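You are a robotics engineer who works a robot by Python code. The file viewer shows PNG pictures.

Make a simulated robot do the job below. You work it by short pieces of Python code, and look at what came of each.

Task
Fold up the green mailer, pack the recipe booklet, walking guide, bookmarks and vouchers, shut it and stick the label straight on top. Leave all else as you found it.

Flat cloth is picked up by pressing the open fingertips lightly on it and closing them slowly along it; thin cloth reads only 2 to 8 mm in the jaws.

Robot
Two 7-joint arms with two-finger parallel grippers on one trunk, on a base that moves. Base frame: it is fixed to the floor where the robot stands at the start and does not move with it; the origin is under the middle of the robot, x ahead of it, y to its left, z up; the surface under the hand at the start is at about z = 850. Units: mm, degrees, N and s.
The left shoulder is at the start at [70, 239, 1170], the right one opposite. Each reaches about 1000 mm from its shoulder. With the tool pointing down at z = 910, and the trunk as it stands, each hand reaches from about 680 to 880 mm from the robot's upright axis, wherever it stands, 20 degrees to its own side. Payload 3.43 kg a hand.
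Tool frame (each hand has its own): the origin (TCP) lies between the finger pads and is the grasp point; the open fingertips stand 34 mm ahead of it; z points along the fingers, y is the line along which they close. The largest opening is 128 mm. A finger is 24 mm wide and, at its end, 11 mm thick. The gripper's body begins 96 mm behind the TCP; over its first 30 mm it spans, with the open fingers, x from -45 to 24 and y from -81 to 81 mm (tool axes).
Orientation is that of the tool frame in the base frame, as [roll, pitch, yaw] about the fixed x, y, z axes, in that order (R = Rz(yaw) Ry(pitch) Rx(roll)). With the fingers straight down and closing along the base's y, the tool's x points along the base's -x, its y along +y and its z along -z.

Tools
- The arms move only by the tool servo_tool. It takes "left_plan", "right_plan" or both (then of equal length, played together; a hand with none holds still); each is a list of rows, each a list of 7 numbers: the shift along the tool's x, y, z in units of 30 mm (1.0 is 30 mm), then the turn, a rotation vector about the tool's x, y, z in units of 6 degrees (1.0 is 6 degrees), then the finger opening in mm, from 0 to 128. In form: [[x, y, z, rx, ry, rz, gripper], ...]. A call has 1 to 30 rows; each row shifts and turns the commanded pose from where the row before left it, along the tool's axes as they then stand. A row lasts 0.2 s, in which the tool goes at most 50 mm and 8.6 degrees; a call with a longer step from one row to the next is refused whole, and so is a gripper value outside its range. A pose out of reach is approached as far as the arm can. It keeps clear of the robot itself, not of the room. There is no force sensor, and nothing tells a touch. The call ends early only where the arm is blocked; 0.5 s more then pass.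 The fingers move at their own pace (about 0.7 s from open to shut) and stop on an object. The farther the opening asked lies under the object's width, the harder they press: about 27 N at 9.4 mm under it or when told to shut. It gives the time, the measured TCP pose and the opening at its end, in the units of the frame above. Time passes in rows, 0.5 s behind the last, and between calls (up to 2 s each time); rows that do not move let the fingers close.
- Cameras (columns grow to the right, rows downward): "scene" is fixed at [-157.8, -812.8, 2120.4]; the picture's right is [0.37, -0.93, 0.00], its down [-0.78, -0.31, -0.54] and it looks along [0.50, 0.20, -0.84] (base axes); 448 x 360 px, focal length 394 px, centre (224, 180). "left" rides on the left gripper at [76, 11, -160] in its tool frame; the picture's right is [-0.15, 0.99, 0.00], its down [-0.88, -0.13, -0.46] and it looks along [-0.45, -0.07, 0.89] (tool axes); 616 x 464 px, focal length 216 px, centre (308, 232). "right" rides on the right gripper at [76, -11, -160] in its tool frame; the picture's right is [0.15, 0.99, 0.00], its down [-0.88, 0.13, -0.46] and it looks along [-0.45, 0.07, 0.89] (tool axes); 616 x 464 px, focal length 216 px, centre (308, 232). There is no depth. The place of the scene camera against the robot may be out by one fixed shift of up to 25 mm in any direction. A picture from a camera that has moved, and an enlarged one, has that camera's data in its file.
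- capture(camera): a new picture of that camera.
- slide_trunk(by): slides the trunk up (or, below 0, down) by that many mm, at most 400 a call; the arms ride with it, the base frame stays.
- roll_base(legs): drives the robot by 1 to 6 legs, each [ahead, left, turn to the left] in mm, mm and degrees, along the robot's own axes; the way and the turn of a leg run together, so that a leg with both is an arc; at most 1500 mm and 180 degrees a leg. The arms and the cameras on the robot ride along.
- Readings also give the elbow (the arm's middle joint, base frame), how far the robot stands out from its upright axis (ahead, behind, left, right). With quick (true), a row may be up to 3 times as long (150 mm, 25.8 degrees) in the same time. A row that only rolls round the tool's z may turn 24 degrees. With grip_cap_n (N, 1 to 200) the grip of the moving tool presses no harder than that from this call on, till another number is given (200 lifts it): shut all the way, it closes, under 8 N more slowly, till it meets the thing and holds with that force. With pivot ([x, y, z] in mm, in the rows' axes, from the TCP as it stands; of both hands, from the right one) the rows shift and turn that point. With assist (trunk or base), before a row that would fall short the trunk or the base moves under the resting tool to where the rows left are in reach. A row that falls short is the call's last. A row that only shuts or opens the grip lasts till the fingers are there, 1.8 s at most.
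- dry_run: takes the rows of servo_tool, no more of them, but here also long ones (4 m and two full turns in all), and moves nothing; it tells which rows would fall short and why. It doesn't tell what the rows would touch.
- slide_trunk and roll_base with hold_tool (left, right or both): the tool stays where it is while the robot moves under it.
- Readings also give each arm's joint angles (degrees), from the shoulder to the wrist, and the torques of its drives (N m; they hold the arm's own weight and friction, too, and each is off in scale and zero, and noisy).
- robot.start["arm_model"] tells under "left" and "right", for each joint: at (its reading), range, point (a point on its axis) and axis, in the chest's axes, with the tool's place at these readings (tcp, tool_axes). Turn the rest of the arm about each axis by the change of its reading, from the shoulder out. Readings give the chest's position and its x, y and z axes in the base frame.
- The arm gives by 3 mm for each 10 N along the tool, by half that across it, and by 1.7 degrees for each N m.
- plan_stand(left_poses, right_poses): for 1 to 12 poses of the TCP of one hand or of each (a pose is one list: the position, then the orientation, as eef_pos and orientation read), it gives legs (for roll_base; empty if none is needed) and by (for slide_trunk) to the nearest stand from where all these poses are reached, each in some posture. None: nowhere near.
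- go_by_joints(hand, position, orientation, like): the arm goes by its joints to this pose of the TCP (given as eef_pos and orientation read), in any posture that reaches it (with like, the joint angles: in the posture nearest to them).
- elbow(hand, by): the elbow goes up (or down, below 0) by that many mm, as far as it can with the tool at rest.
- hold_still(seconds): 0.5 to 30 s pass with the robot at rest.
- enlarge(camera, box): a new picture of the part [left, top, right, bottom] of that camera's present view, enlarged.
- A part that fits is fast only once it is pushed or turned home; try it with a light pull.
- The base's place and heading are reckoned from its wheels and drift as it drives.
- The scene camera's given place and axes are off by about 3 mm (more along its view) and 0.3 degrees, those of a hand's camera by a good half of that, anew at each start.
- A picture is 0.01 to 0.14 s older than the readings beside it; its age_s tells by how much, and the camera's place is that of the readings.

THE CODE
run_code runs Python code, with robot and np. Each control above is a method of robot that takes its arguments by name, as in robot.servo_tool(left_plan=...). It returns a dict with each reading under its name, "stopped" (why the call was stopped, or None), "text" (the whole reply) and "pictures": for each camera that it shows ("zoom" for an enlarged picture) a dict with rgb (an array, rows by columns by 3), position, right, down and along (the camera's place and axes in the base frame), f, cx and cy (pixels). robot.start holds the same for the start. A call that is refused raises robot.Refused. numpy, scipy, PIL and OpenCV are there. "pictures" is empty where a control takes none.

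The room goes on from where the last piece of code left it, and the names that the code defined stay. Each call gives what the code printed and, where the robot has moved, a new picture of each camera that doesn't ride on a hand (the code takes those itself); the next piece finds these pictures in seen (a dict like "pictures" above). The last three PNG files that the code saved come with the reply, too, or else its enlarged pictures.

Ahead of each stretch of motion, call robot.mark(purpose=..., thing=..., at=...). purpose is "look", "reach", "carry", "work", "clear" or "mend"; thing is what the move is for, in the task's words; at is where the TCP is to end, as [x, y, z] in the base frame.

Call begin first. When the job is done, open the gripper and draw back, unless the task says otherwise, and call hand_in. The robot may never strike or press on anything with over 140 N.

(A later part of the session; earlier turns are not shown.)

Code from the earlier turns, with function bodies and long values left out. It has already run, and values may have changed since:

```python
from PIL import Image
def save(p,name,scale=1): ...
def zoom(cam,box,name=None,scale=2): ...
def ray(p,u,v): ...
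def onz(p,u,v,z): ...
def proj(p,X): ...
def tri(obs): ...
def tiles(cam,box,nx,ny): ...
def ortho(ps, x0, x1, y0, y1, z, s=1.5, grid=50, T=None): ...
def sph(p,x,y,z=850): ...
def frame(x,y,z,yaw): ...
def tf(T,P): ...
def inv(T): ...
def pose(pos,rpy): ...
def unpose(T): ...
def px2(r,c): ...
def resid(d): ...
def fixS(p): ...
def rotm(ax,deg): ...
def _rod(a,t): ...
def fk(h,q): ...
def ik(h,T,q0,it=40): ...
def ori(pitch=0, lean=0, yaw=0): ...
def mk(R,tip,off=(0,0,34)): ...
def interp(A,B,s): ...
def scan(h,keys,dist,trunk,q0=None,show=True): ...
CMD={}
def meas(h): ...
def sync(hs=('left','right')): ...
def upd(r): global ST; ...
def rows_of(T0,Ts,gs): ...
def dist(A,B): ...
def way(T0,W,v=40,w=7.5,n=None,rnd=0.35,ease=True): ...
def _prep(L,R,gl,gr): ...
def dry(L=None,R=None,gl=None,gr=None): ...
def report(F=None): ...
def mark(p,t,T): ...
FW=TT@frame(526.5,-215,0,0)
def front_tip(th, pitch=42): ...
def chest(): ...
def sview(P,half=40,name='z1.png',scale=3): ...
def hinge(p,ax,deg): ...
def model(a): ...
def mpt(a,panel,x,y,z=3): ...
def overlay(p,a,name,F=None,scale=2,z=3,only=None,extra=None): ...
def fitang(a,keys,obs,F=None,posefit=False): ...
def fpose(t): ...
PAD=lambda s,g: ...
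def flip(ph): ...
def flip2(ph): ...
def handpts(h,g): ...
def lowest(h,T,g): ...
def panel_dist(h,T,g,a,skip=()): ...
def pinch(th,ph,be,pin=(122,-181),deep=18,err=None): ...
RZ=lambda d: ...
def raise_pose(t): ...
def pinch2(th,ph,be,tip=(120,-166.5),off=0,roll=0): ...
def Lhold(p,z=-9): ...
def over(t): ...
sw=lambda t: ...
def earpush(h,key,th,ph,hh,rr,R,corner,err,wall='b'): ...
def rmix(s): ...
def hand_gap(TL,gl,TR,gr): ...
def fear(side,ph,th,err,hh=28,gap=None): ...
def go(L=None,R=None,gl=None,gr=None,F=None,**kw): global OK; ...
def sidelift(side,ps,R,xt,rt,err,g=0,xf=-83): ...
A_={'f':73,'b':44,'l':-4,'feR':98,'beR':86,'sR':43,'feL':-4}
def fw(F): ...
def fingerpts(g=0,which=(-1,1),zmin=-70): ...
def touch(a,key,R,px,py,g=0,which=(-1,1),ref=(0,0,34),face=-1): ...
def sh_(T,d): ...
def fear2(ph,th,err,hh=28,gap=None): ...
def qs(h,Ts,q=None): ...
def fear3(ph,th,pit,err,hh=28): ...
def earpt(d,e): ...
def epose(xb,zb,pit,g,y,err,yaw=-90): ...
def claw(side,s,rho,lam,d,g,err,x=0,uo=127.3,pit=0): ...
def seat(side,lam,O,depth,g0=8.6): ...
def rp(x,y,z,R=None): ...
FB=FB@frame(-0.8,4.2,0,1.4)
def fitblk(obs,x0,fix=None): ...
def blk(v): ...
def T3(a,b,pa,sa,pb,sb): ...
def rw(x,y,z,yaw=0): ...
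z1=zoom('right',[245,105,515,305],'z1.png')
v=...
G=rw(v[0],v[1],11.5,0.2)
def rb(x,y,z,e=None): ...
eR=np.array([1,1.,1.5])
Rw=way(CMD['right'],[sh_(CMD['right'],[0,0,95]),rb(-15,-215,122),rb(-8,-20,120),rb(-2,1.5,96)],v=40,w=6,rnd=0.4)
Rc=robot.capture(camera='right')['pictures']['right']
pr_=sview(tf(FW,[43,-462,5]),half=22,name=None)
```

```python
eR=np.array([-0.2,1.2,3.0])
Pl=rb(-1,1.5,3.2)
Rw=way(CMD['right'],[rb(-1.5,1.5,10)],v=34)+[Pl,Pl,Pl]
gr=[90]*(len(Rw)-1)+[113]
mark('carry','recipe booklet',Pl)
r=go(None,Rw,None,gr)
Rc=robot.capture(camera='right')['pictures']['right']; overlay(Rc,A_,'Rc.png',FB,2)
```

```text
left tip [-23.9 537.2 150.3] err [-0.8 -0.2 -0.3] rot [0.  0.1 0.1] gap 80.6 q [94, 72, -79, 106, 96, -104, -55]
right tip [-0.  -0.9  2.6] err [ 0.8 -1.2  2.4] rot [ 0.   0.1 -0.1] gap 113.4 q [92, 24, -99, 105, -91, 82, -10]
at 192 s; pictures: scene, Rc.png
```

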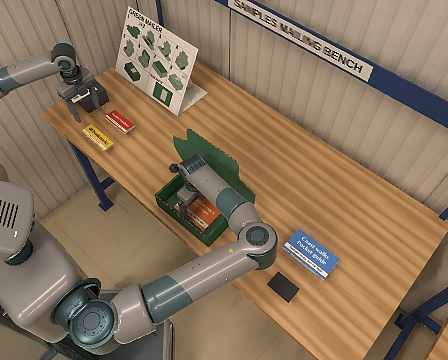

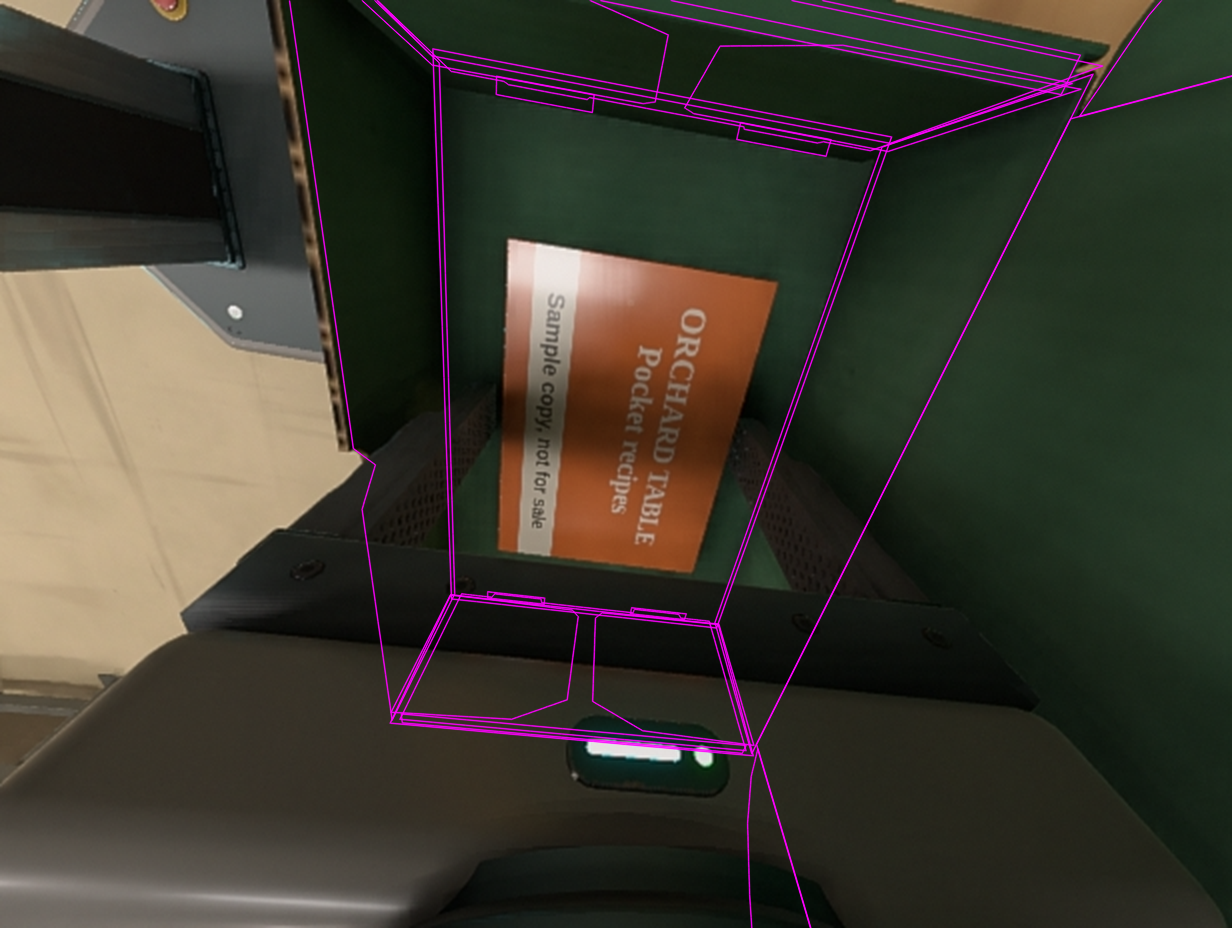

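```python
eR=np.array([0.5,-1.2,2.])
Rw=way(CMD['right'],[rb(-4,0,116),rb(-10,-285,122),rw(193,-462,92),rw(193,-462,42)],v=45,w=6,rnd=0.35)
gr=[113]*len(Rw); gr[-5:]=[120]*5
print([(tf(inv(FB)@T,[0,0,34]).round(0).tolist(),panel_dist('right',T,g,{**A_,'f':87.5})) for T,g in zip(Rw,gr)])
eL=np.array([-0.7,-0.7,0.])
def lw(x,y,z,yaw=0): return FW@mk(ori(0,0,-90+yaw),np.array([x,y,z])-eL)
Lw=[CMD['left']]*(len(Rw)-6)+way(CMD['left'],[lw(19,475.5,44,-0.3)],n=6)
r=dry(Lw,Rw,80,gr)
mark('reach','walking guide',rw(193,-462,12))
r=go(Lw,Rw,80,gr,F=FW)
Rc=robot.capture(camera='right')['pictures']['right']; save(Rc,'Rc.png',2)
Lc=robot.capture(camera='left')['pictures']['left']; save(Lc,'Lc.png',2)
```

```text
[([-2.0, 0.0, 24.0], {'fing-f': 10, 'fing-b': 11, 'fing-l': 12}), ([-3.0, 1.0, 67.0], {}), ([-5.0, -12.0, 107.0], {}), ([-6.0, -54.0, 115.0], {}), ([-7.0, -97.0, 116.0], {}), ([-7.0, -141.0, 117.0], {}), ([-8.0, -184.0, 118.0], {}), ([-9.0, -228.0, 119.0], {}), ([-1.0, -270.0, 118.0], {}), ([19.0, -308.0, 113.0], {}), ([49.0, -339.0, 107.0], {}), ([80.0, -368.0, 100.0], {}), ([112.0, -397.0, 93.0], {}), ([123.0, -408.0, 57.0], {}), ([123.0, -408.0, 40.0], {})]
DRY 15 every row is in reach
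left tip [ 18.9 477.4  43.8] err [-0.7  1.1 -0.2] rot [ 0.1  0.2 -0.2] gap 80.6 q [83, 74, -82, 109, 89, -92, -55]
right tip [ 196.2 -460.2   41.2] err [3.7 0.6 1.2] rot [-0.1  0.  -0. ] gap 120.4 q [93, 50, -96, 71, -87, 87, -70]
at 195 s; pictures: scene, Rc.png, Lc.png
```

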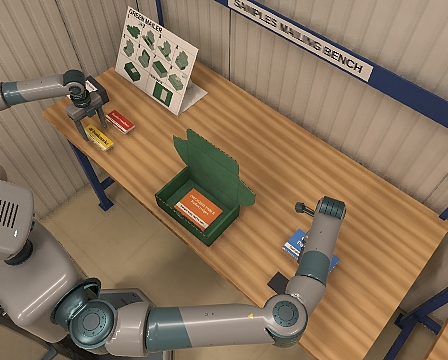

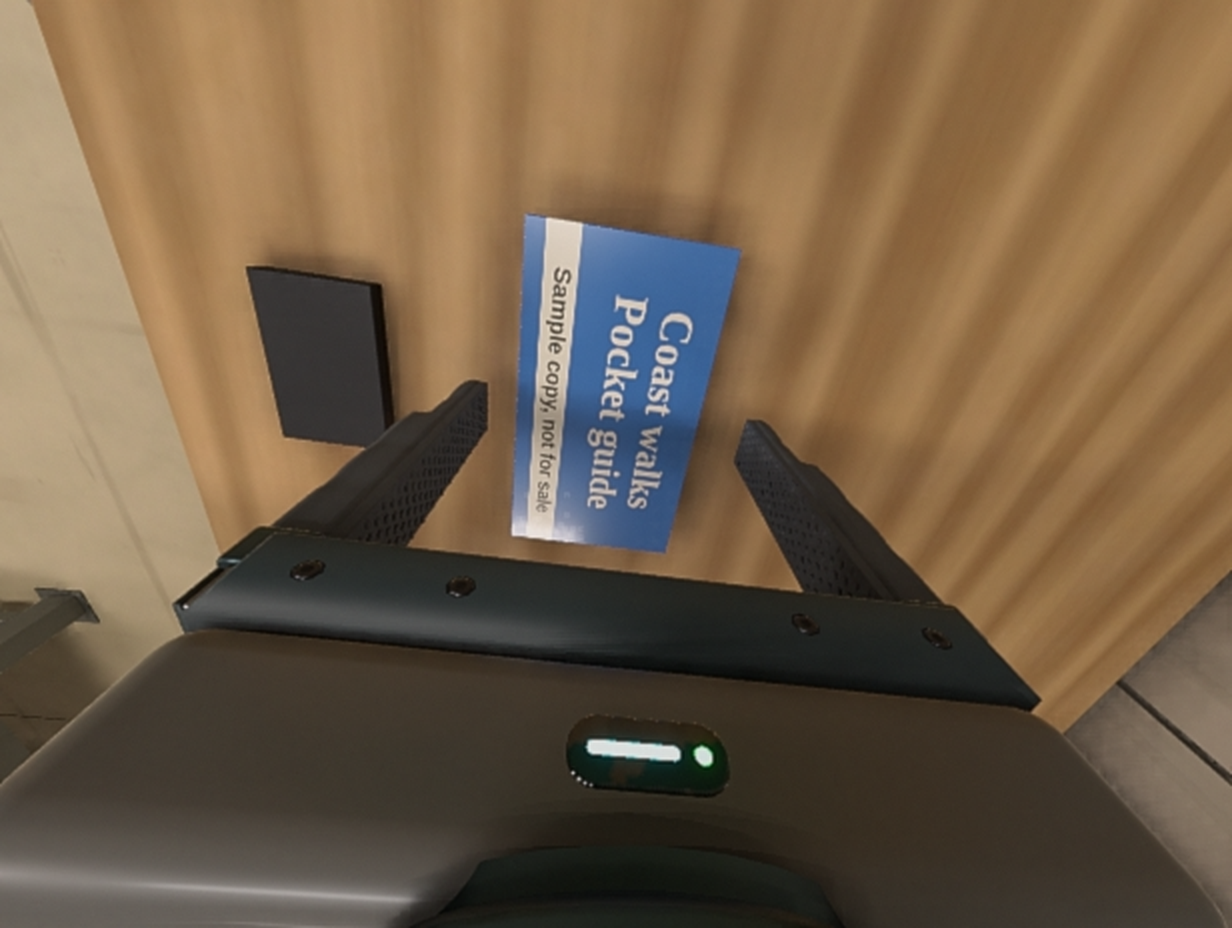

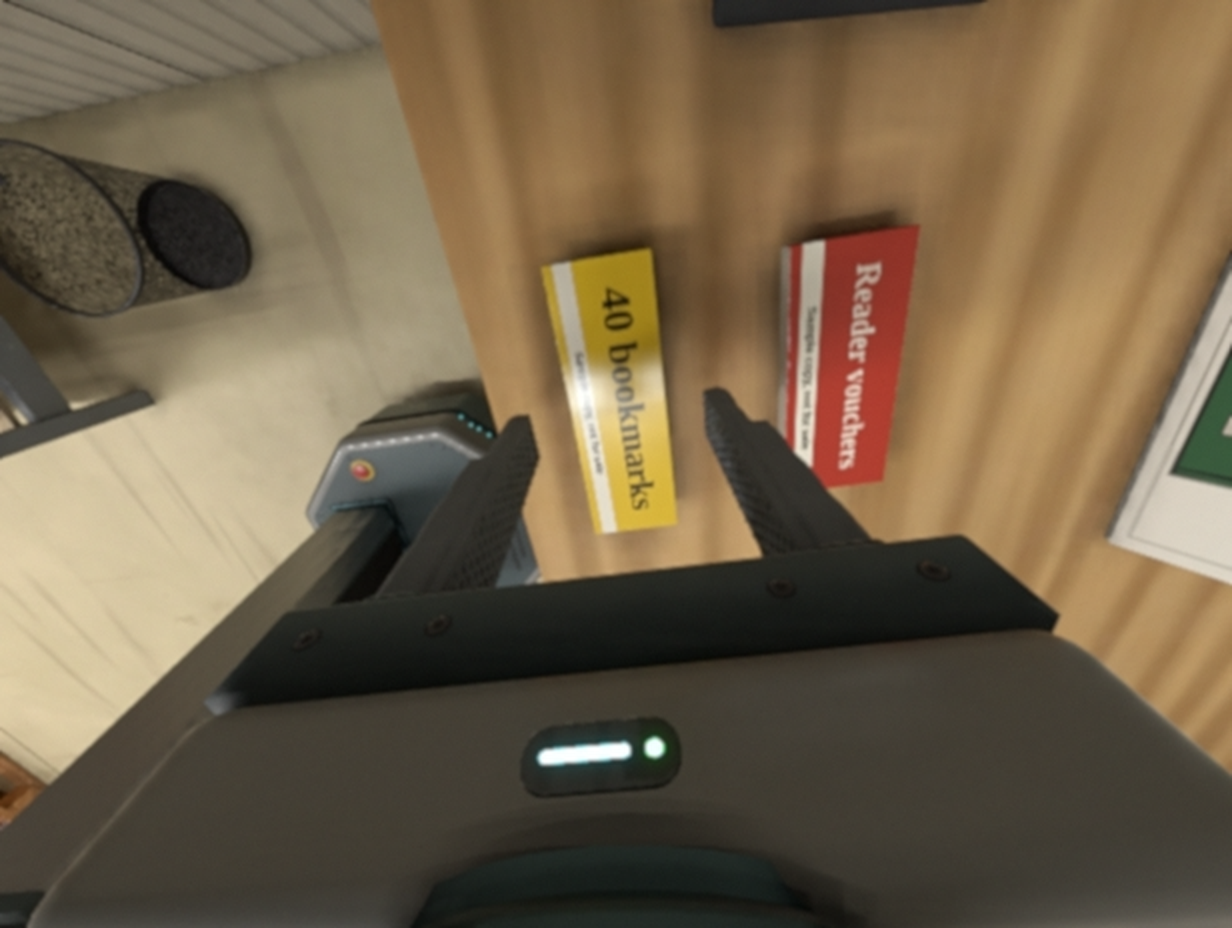

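```python
GD=fitblk([(Rc,2,526,214,-1,1,1),(Rc,2,741,250,1,1,1),(Rc,2,666,552,1,-1,1),(Rc,2,511,536,-1,-1,1)],[193,-462,0,95,170,22],{3:95,4:170})
BM=fitblk([(Lc,2,542,267,-1,1,1),(Lc,2,652,248,1,1,1),(Lc,2,677,524,1,-1,1),(Lc,2,596,534,-1,-1,1)],[19,475,0,50,150,24],{3:50,4:150})
VC=fitblk([(Lc,2,792,246,-1,1,1),(Lc,2,919,225,1,1,1),(Lc,2,882,481,1,-1,1)],[132,475,0,55,130,24],{3:55,4:130})
assert abs(GD[5]-21)<4 and abs(BM[5]-25)<4
eR=np.array([3.4,0.6,1.2]); eL=np.array([-0.7,1.1,-0.2])
GR_=rw(GD[0],GD[1],11.3,GD[2]); GL_=lw(BM[0],BM[1],13,BM[2])
Rw=[interp(CMD['right'],GR_,0.55),interp(CMD['right'],GR_,0.92),GR_,GR_,GR_]
Lw=[interp(CMD['left'],GL_,0.55),interp(CMD['left'],GL_,0.92),GL_,GL_,GL_]
mark('reach','walking guide and bookmarks',GR_)
r=go(Lw,Rw,[80,80,74,54,36],[120,120,115,99,80],F=FW)
```

```text
[ 192.3 -463.     0.2   95.   170.    23.1] max res 0.6
[ 18.6 473.1  -0.6  50.  150.   24.5] max res 0.4
[134.  474.3  -0.1  55.  130.   23. ] max res 0.2
left tip [ 19.8 471.9  12.9] err [ 0.6 -0.3 -0.3] rot [0.3 0.1 0.1] gap 49.3 q [80, 73, -83, 109, 86, -88, -54]
right tip [ 191.4 -464.1   10. ] err [ 2.5 -0.2 -0.1] rot [-0.3 -0.   0.3] gap 94.5 q [90, 51, -96, 72, -88, 84, -70]
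at 198 s; pictures: scene
```

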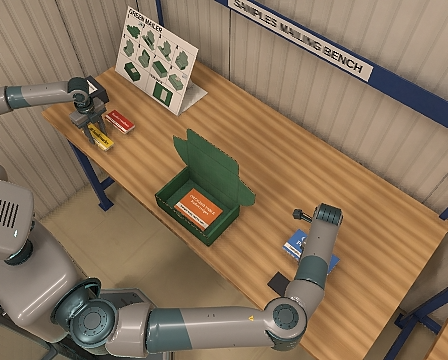

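```python
eR=np.array([0.3,0.,2.6])
Rw=way(CMD['right'],[sh_(CMD['right'],FB[:3,:3]@[-8,0,85]),rb(-14,-325,120),rb(-4,-5,122),rb(-1,0.5,24)],v=42,w=6,rnd=0.3)
Pl=rb(-1,0.5,15.3); Rw+=[Pl,Pl,Pl]
print([(tf(inv(FB)@T,[0,0,34]).round(0).tolist(),panel_dist('right',T,95,A_)) for T in Rw])
gr=[80]*(len(Rw)-1)+[108]
r=dry(None,Rw,None,gr)
mark('carry','walking guide',Pl)
r=go(None,Rw,None,gr)
Rc=robot.capture(camera='right')['pictures']['right']; overlay(Rc,A_,'Rc.png',FB,2)
```

```text
[([118.0, -411.0, 32.0], {}), ([114.0, -411.0, 71.0], {}), ([93.0, -398.0, 98.0], {}), ([60.0, -376.0, 104.0], {}), ([28.0, -354.0, 110.0], {}), ([-0.0, -327.0, 115.0], {}), ([-13.0, -290.0, 118.0], {}), ([-12.0, -250.0, 118.0], {}), ([-11.0, -211.0, 118.0], {}), ([-9.0, -171.0, 118.0], {}), ([-8.0, -131.0, 119.0], {}), ([-7.0, -92.0, 119.0], {}), ([-6.0, -52.0, 119.0], {}), ([-4.0, -14.0, 113.0], {}), ([-3.0, -3.0, 77.0], {}), ([-2.0, -0.0, 37.0], {}), ([-1.0, 0.0, 21.0], {}), ([-1.0, 0.0, 13.0], {'fing-base': 11}), ([-1.0, 0.0, 13.0], {'fing-base': 11}), ([-1.0, 0.0, 13.0], {'fing-base': 11})]
DRY 20 every row is in reach
left tip [-27.2 530.4  13.5] err [-0.1  1.7  0.3] rot [0.1 0.2 0.3] gap 49.3 q [82, 73, -85, 109, 87, -88, -55]
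right tip [-0.5 -1.1 14.3] err [ 0.8 -1.4  1.6] rot [-0.3  0.1 -0. ] gap 108.4 q [93, 24, -99, 106, -90, 82, -10]
at 202 s; pictures: scene, Rc.png
```

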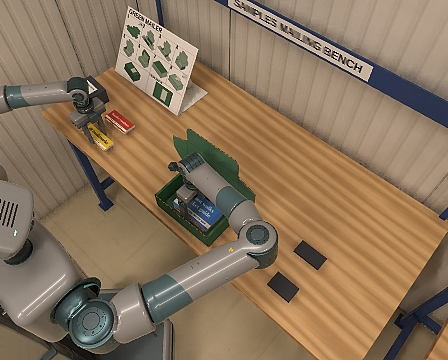

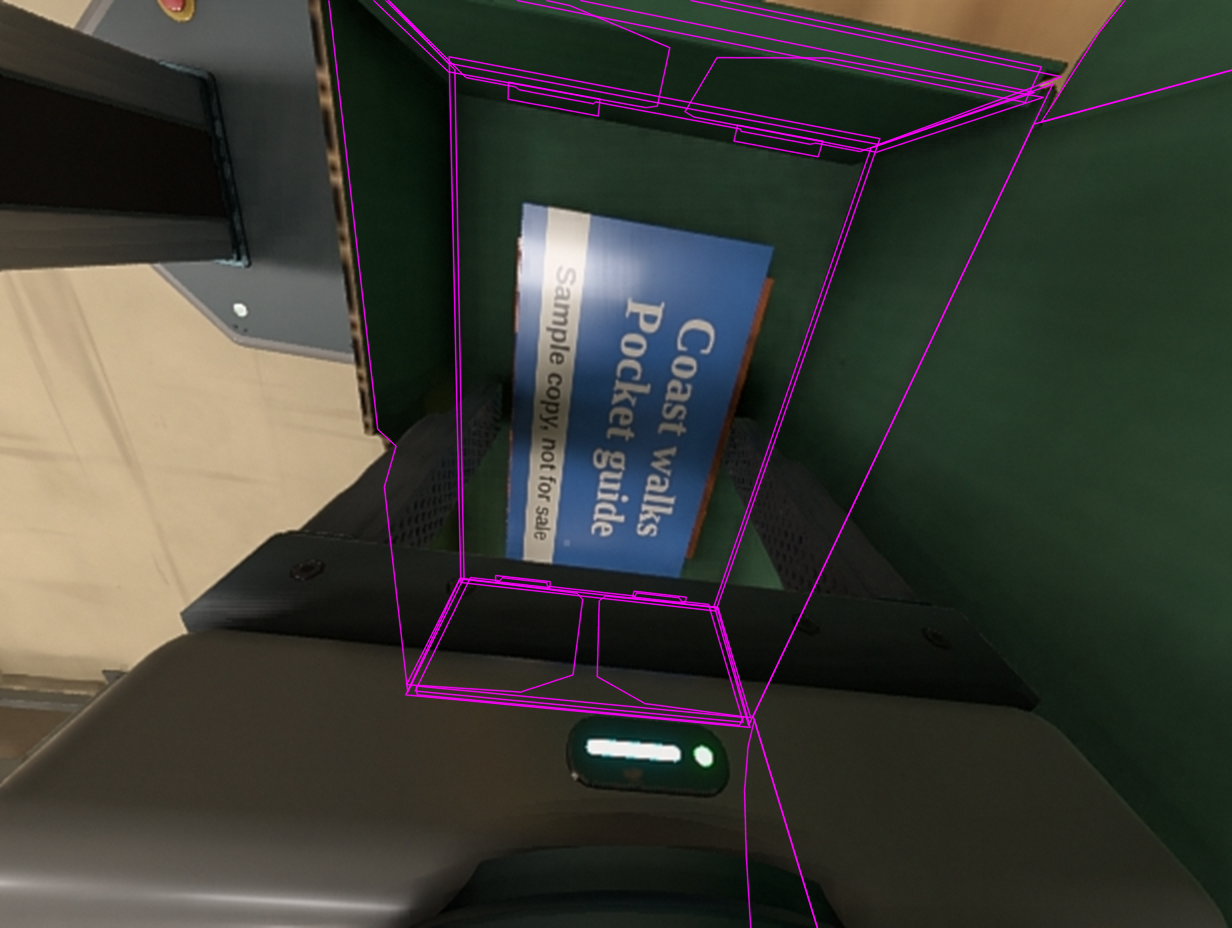

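```python
A_.update(f=87.5,b=88.5,l=0)
RP0=FB@mk(ori(0,-50,-90),[86,-178,266])
Rw=way(CMD['right'],[rb(-4,0,120),FB@mk(ori(0,-26,-90),[-8,-190,225]),RP0],v=45,w=7,rnd=0.35)
gr=[108]*3+list(np.interp(range(len(Rw)-3),[0,4],[100,46]))
eL=np.array([0.,0.5,0.5])
def lb(x,y,z): return FB@mk(ori(0,0,-90),np.array([x,y,z])-eL)
Lw=way(CMD['left'],[sh_(CMD['left'],[0,0,100]),lb(-14,230,122),lb(-4,2,122),lb(-2,-1,35)],v=42,w=6,rnd=0.3)
Pl=lb(-2,-1,26.3); Lw+=[Pl,Pl,Pl]; gl=[36]*(len(Lw)-1)+[66]
n=max(len(Lw),len(Rw)); Rp_=Rw+[Rw[-1]]*(n-len(Rw)); grp=gr+[gr[-1]]*(n-len(gr))
print([(hand_gap(a,50,b,g),panel_dist('left',a,50,A_),panel_dist('right',b,g,A_)) for a,b,g in zip(Lw,Rp_,grp)])
r=dry(Lw,Rw,gl,gr)
if 'every row' in r['text']:
    mark('carry','bookmarks',Pl)
    r=go(Lw,Rw,gl,gr)
    Lc=robot.capture(camera='left')['pictures']['left']; overlay(Lc,A_,'Lc.png',FB,2)
    Rc=robot.capture(camera='right')['pictures']['right']; overlay(Rc,A_,'Rc.png',FB,2)
```

```text
[(366, {}, {}), (367, {}, {}), (370, {}, {}), (378, {}, {}), (390, {}, {}), (403, {}, {}), (416, {}, {}), (426, {}, {}), (398, {}, {}), (354, {}, {}), (313, {}, {}), (272, {}, {}), (231, {}, {}), (190, {}, {}), (150, {}, {}), (128, {}, {}), (125, {}, {}), (125, {}, {}), (126, {}, {}), (126, {}, {}), (126, {}, {})]
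DRY 21 every row is in reach
left tip [-2.6 -2.9 26.9] err [-0.6 -1.4  1.1] rot [-0.   0.   0.1] gap 66.2 q [87, 9, -89, 95, 87, -91, -2]
right tip [  87.8 -175.9  267. ] err [1.7 2.2 1. ] rot [-0.2 -0.1 -0.1] gap 46.5 q [93, 52, -74, 81, -48, 83, -59]
at 207 s; pictures: scene, Lc.png, Rc.png
```

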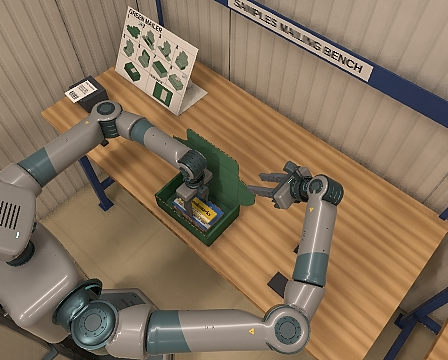

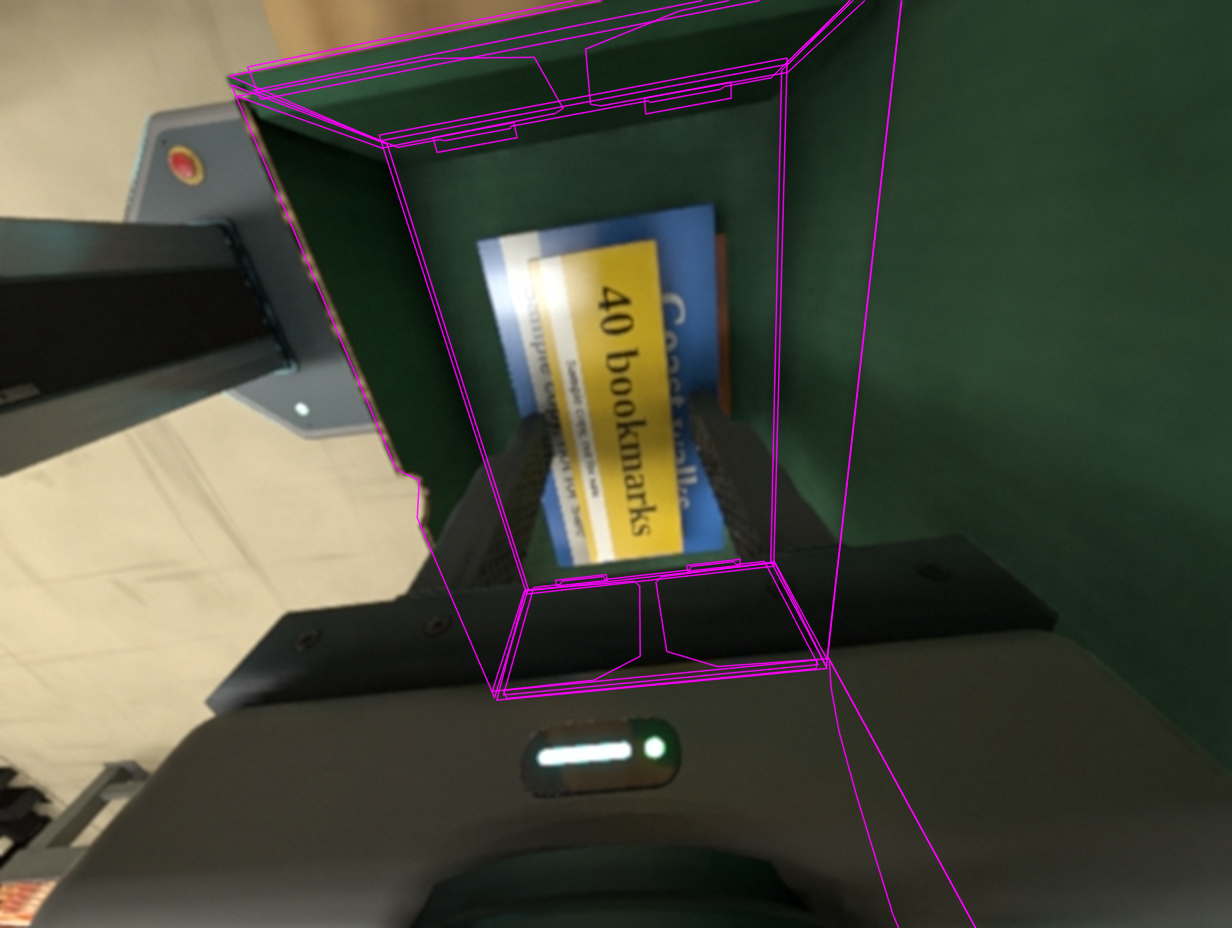

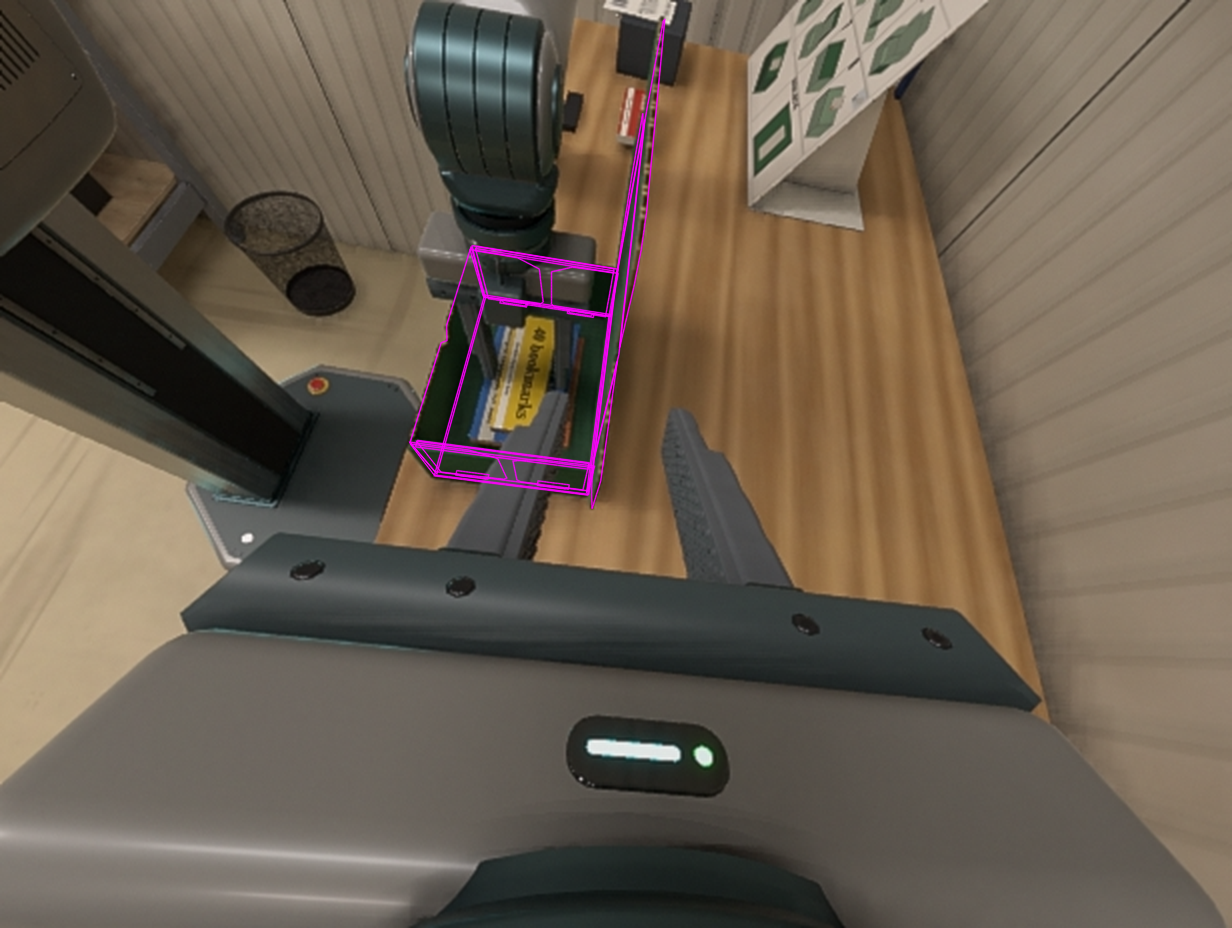

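```python
eL=np.array([0.5,0.5,0.])
GL_=lw(VC[0],VC[1],12.8,VC[2])
Lw=way(CMD['left'],[lb(-4,0,120),lb(-10,262,122),lw(VC[0],VC[1],92),lw(VC[0],VC[1],18)],v=45,w=6,rnd=0.35)+[GL_,GL_,GL_]
gl=[66]*4+[82]*(len(Lw)-7)+[78,60,41]
print([(tf(inv(FB)@T,[0,0,34]).round(0).tolist(),panel_dist('left',T,g,A_)) for T,g in zip(Lw,gl)])
r=dry(Lw,None,gl,None)
mark('reach','vouchers',GL_)
r=go(Lw,None,gl,None,F=FW)
Lc=robot.capture(camera='left')['pictures']['left']; save(Lc,'Lc.png',2)
```

```text
[([-3.0, -1.0, 50.0], {}), ([-4.0, -0.0, 93.0], {}), ([-5.0, 28.0, 120.0], {}), ([-6.0, 72.0, 121.0], {}), ([-7.0, 115.0, 121.0], {}), ([-8.0, 158.0, 121.0], {}), ([-8.0, 202.0, 121.0], {}), ([-4.0, 245.0, 120.0], {}), ([3.0, 288.0, 118.0], {}), ([15.0, 329.0, 114.0], {}), ([29.0, 370.0, 110.0], {}), ([44.0, 410.0, 105.0], {}), ([59.0, 451.0, 101.0], {}), ([74.0, 491.0, 96.0], {}), ([87.0, 526.0, 79.0], {}), ([87.0, 528.0, 35.0], {}), ([87.0, 528.0, 18.0], {}), ([87.0, 528.0, 13.0], {}), ([87.0, 528.0, 13.0], {}), ([87.0, 528.0, 13.0], {})]
DRY 20 every row is in reach
left tip [132.4 475.5  13. ] err [-0.9  1.6  0.2] rot [ 0.1  0.2 -0.1] gap 55.1 q [84, 60, -86, 86, 87, -89, -64]
right tip [ 152.4 -229.1  266. ] err [2.8 2.7 0. ] rot [-0.2 -0.1 -0.1] gap 46.5 q [92, 52, -73, 80, -48, 83, -59]
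at 212 s; pictures: scene, Lc.png
```

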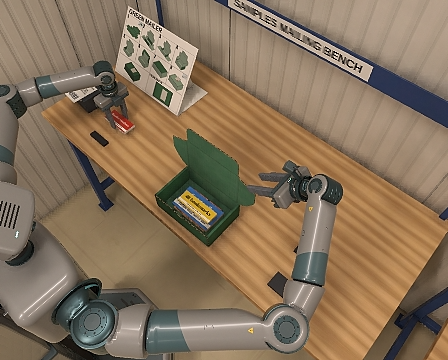

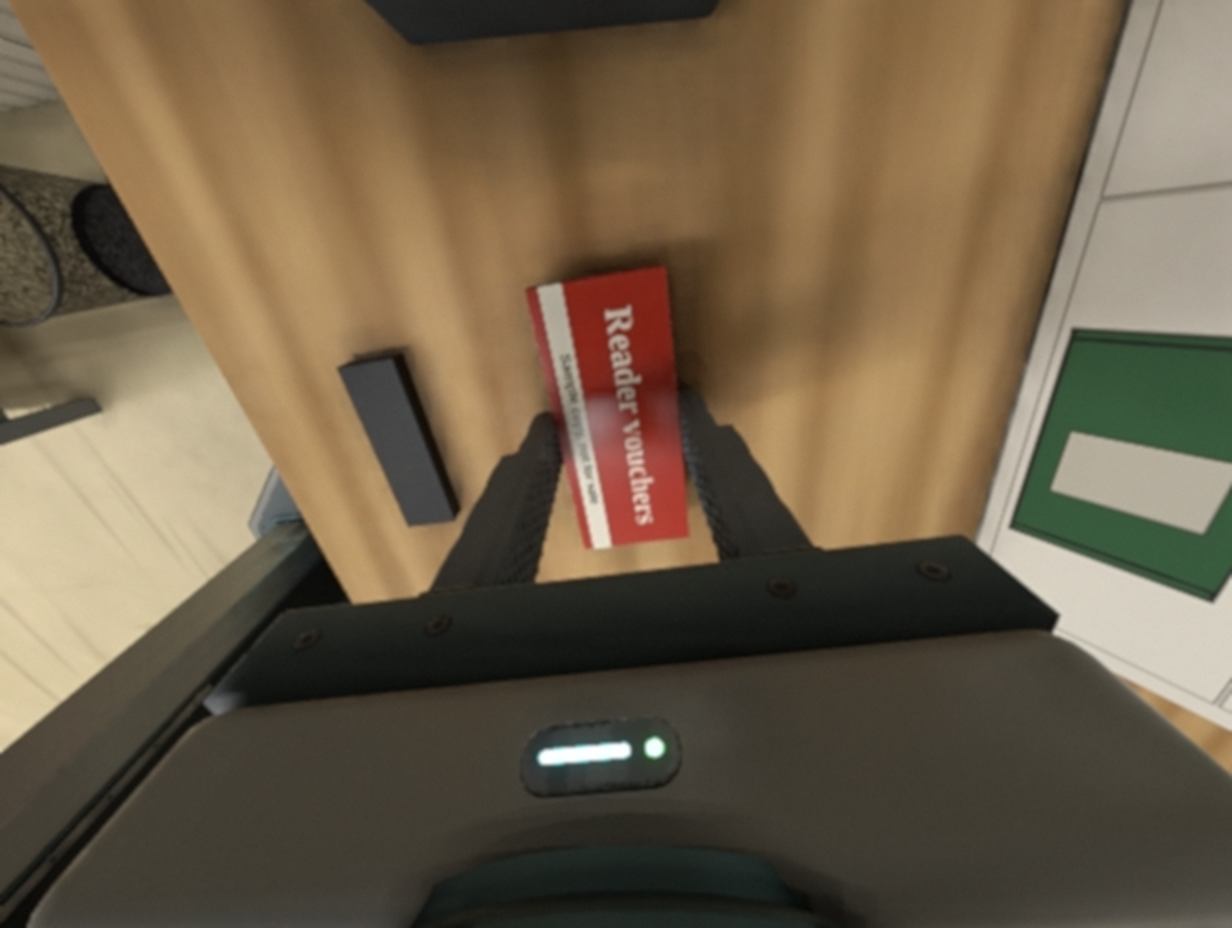

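```python
eL=np.array([-0.6,-1.0,1.0])
Lw=way(CMD['left'],[sh_(CMD['left'],FB[:3,:3]@[-4,0,98]),lb(-14,290,122),lb(-4,2,124),lb(-2.5,-1,47)],v=42,w=6,rnd=0.3)
Pl=lb(-2.5,-1,38.2); Lw+=[Pl,Pl,Pl]; gl=[41]*(len(Lw)-1)+[70]
print([(tf(inv(FB)@T,[0,0,34]).round(0).tolist(),panel_dist('left',T,55,A_)) for T in Lw])
r=dry(Lw,None,gl,None)
mark('carry','vouchers',Pl)
r=go(Lw,None,gl,None)
Lc=robot.capture(camera='left')['pictures']['left']; overlay(Lc,A_,'Lc.png',FB,2)
z1=zoom('right',[240,0,400,260]); overlay(z1,A_,'z1.png',FB,2)
```

```text
[([86.0, 528.0, 35.0], {}), ([85.0, 528.0, 77.0], {}), ([77.0, 511.0, 110.0], {}), ([61.0, 473.0, 113.0], {}), ([46.0, 435.0, 115.0], {}), ([30.0, 397.0, 116.0], {}), ([15.0, 359.0, 118.0], {}), ([1.0, 320.0, 119.0], {}), ([-7.0, 280.0, 121.0], {}), ([-11.0, 239.0, 121.0], {}), ([-10.0, 198.0, 122.0], {}), ([-9.0, 157.0, 122.0], {}), ([-7.0, 115.0, 122.0], {}), ([-6.0, 74.0, 123.0], {}), ([-4.0, 33.0, 123.0], {}), ([-3.0, 2.0, 104.0], {}), ([-2.0, 1.0, 62.0], {}), ([-2.0, 0.0, 46.0], {}), ([-2.0, 0.0, 37.0], {}), ([-2.0, 0.0, 37.0], {}), ([-2.0, 0.0, 37.0], {})]
DRY 21 every row is in reach
left tip [-3.4 -1.5 37.9] err [-1.2 -1.5  0.7] rot [-0.   0.4  0.1] gap 70.4 q [88, 9, -88, 95, 88, -91, -2]
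right tip [  88.7 -176.9  266.3] err [2.6 1.1 0.3] rot [-0.2 -0.1 -0.1] gap 46.5 q [92, 52, -73, 81, -48, 83, -59]
at 217 s; pictures: scene, Lc.png, z1.png
```

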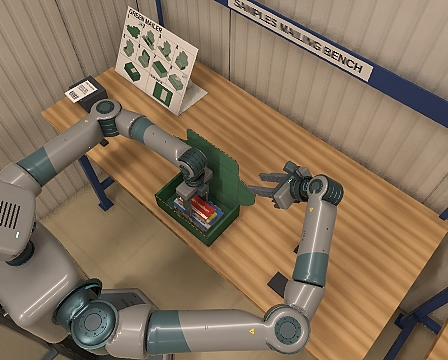

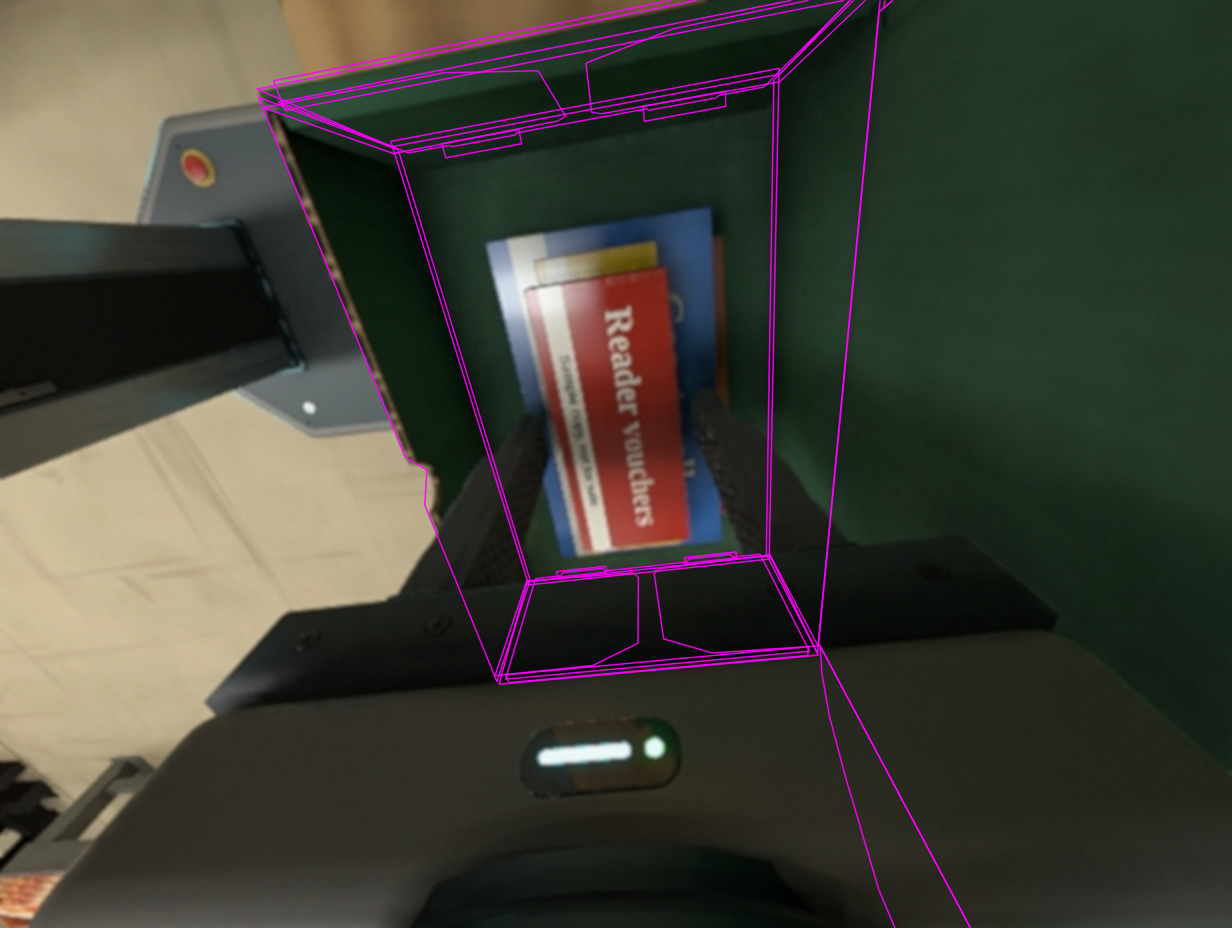

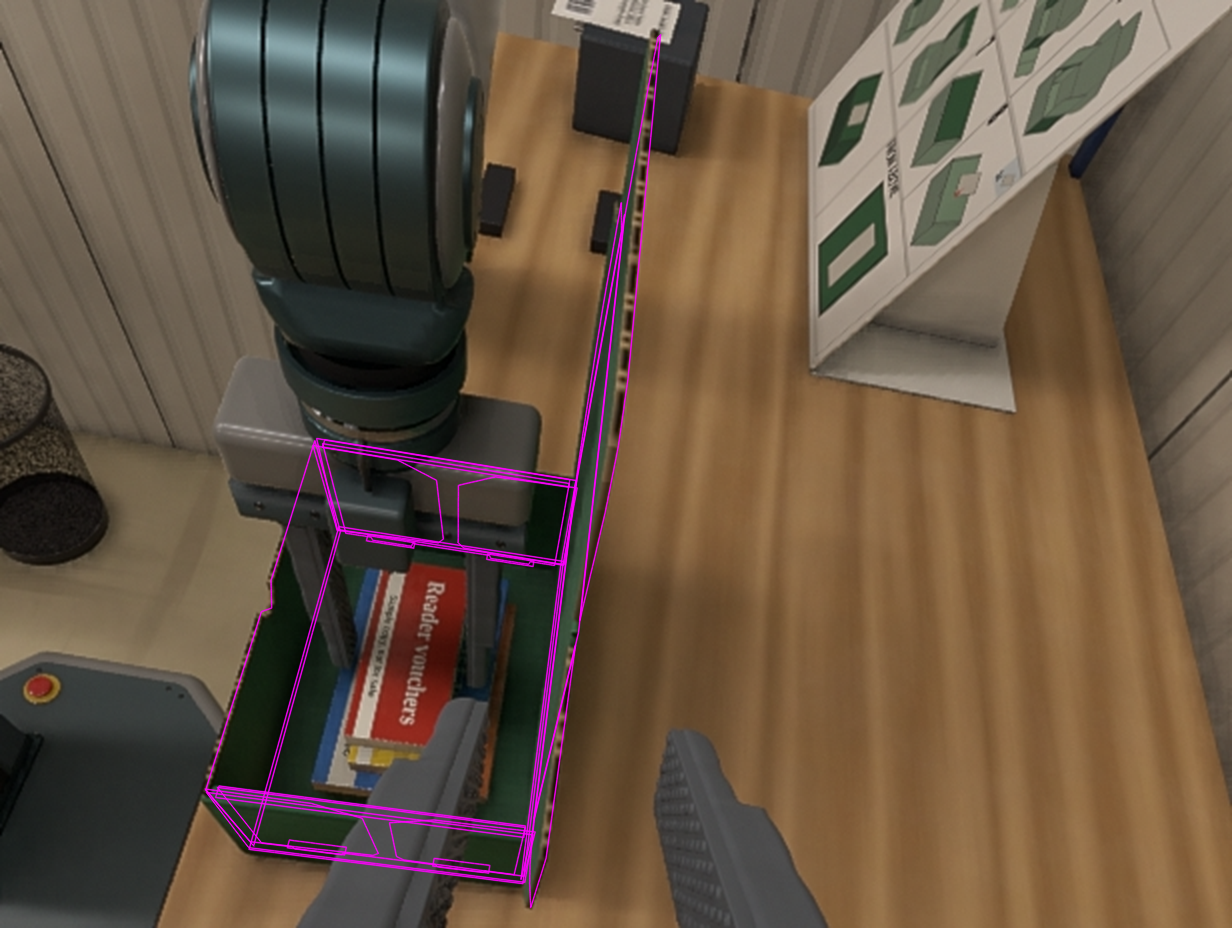

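```python
def lidframe(a): return model(a)['l'][0]@inv(model({'b':90,'l':0})['l'][0])
LF=lidframe(A_)
def dclaw(side,ph,w,g,err,zc=185,lean=50,marg=0):
    sg=1 if side=='L' else -1; p=np.radians(ph); t=9 if ph<=90 else 0
    P=np.array([82-w*np.sin(p)+1.5*np.cos(p),sg*(115.5+w*np.cos(p)+1.5*np.sin(p)),zc])
    if g is None: g=83.5+marg-P[0]
    T=LF@mk(ori(0,sg*lean,-90),P,(-sg*12,-g/2-t,34))
    return FB@sh_(T,-err),g
DC=[(-9,56,54,0),(4,56,54,0),(20,56,54,0),(37,56,54,0),(54,56,54,0),(71,56,54,0),(88,56,54,0),(101,49,54,0),(114,51,54,0),(126,53,None,4.5),(137,55,None,3.5),(147,56,None,2.5),(156,57,None,1.5),(164,58,None,0.5),(170,58,None,0),(173,58,None,0)]
eL=np.array([0.,0,0]); eR=np.array([2.3,1.5,0.5])
DL=[dclaw('L',ph,w,g,eL,marg=m) for ph,w,g,m in DC]
HP=FB@sh_(LF@mk(ori(0,-50,-90),[82,-72,176]),-eR)
for (T,g),d in zip(DL,DC): print(d[0],round(g),tf(inv(FB)@T,[0,0,34]).round(0),panel_dist('left',T,g,{**A_,'dL':d[0]},skip=('dL',)),hand_gap(T,g,HP,3))
D0=DL[0][0]
Lw=way(CMD['left'],[lb(-4,0,128),FB@mk(ori(0,32,-90),[-8,178,190]),FB@mk(ori(0,46,-90),[40,226,196]),FB@mk(ori(0,50,-90),[128,226,192]),D0],v=45,w=7,rnd=0.35)
gl=[70]*4+[54]*(len(Lw)-4)
Rw=[CMD['right']]*4+way(CMD['right'],[HP],v=30); gr=[46]*len(Rw); Rw+=[HP,HP]; gr+=[20,0]
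print(len(Lw),len(Rw)); print([(tf(inv(FB)@T,[0,0,34]).round(0).tolist(),panel_dist('left',T,g,A_)) for T,g in zip(Lw,gl)])
print([hand_gap(a,70,b,46) for a,b in zip(Lw,Rw)], panel_dist('right',HP,46,A_))
r=dry(Lw+[T for T,g in DL[1:]],Rw,54,0)
print(qs('left',Lw+[T for T,g in DL[1:]])[-17::4])
```

```text
-9 54 [133. 178. 175.] {} 236
4 54 [120. 179. 175.] {} 237
20 54 [105. 176. 175.] {} 234
37 54 [ 90. 169. 176.] {} 227
54 54 [ 78. 157. 176.] {} 216
71 54 [ 70. 143. 176.] {} 201
88 54 [ 67. 127. 176.] {'fing-l': 8} 185
101 54 [ 65. 115. 176.] {'fing-l': 6} 173
114 54 [ 66. 104. 176.] {'fing-l': 7} 162
126 50 [ 68.  93. 176.] {'fing-l': 6} 151
137 44 [ 70.  84. 176.] {'fing-l': 5} 142
147 36 [ 73.  77. 176.] {'fing-l': 4} 135
156 28 [ 76.  72. 176.] {'fing-l': 3} 130
164 19 [ 79.  68. 176.] {'fing-l': 2} 126
170 13 [ 82.  66. 176.] {'fing-l': 1} 124
173 10 [ 83.  66. 176.] {'fing-l': 2} 124
13 12
[([-2.0, 0.0, 60.0], {}), ([-3.0, 0.0, 103.0], {}), ([-4.0, 22.0, 135.0], {}), ([-5.0, 58.0, 147.0], {}), ([-6.0, 95.0, 160.0], {}), ([-7.0, 131.0, 173.0], {}), ([-6.0, 167.0, 186.0], {}), ([8.0, 194.0, 192.0], {}), ([32.0, 217.0, 195.0], {}), ([72.0, 226.0, 195.0], {}), ([114.0, 226.0, 193.0], {}), ([131.0, 194.0, 180.0], {'fing-dL': 9}), ([133.0, 178.0, 175.0], {'fing-dL': 9})]
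[126, 128, 158, 210, 254, 267, 276, 280, 282, 284, 284, 252] {}
DRY 28 every row is in reach
[([75, 41, -57, 82, 114, -79, -50], 0), ([71, 43, -54, 93, 111, -76, -42], 0), ([71, 40, -55, 99, 107, -73, -34], 0), ([72, 35, -57, 97, 104, -71, -31], 0), ([73, 33, -57, 95, 104, -71, -32], 0)]
at 217 s; pictures: scene
```

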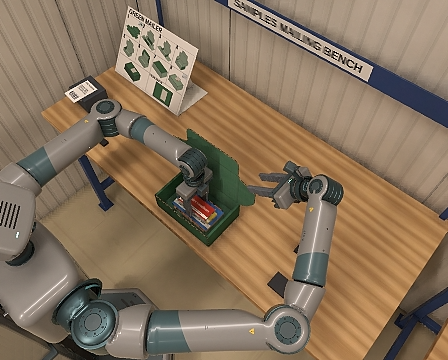

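```python
mark('reach','green mailer (left dust flap)',D0)
r=go(Lw,Rw,gl,gr)
Lc=robot.capture(camera='left')['pictures']['left']; overlay(Lc,A_,'Lc.png',FB,2)
p1=sview(tf(FB,[40,0,120]),half=62,name=None); overlay(p1,A_,'z1.png',FB,3)
```

```text
left tip [129.7 177.4 172.6] err [-2.9 -0.9 -1.9] rot [ 0.1  0.1 -0.2] gap 54.0 q [76, 41, -60, 83, 115, -76, -49]
right tip [ 87.7 -71.2 178.3] err [3.5 2.4 2.9] rot [-0.2  0.   0. ] gap 2.6 q [86, 47, -77, 89, -54, 68, -54]
at 221 s; pictures: scene, Lc.png, z1.png
```

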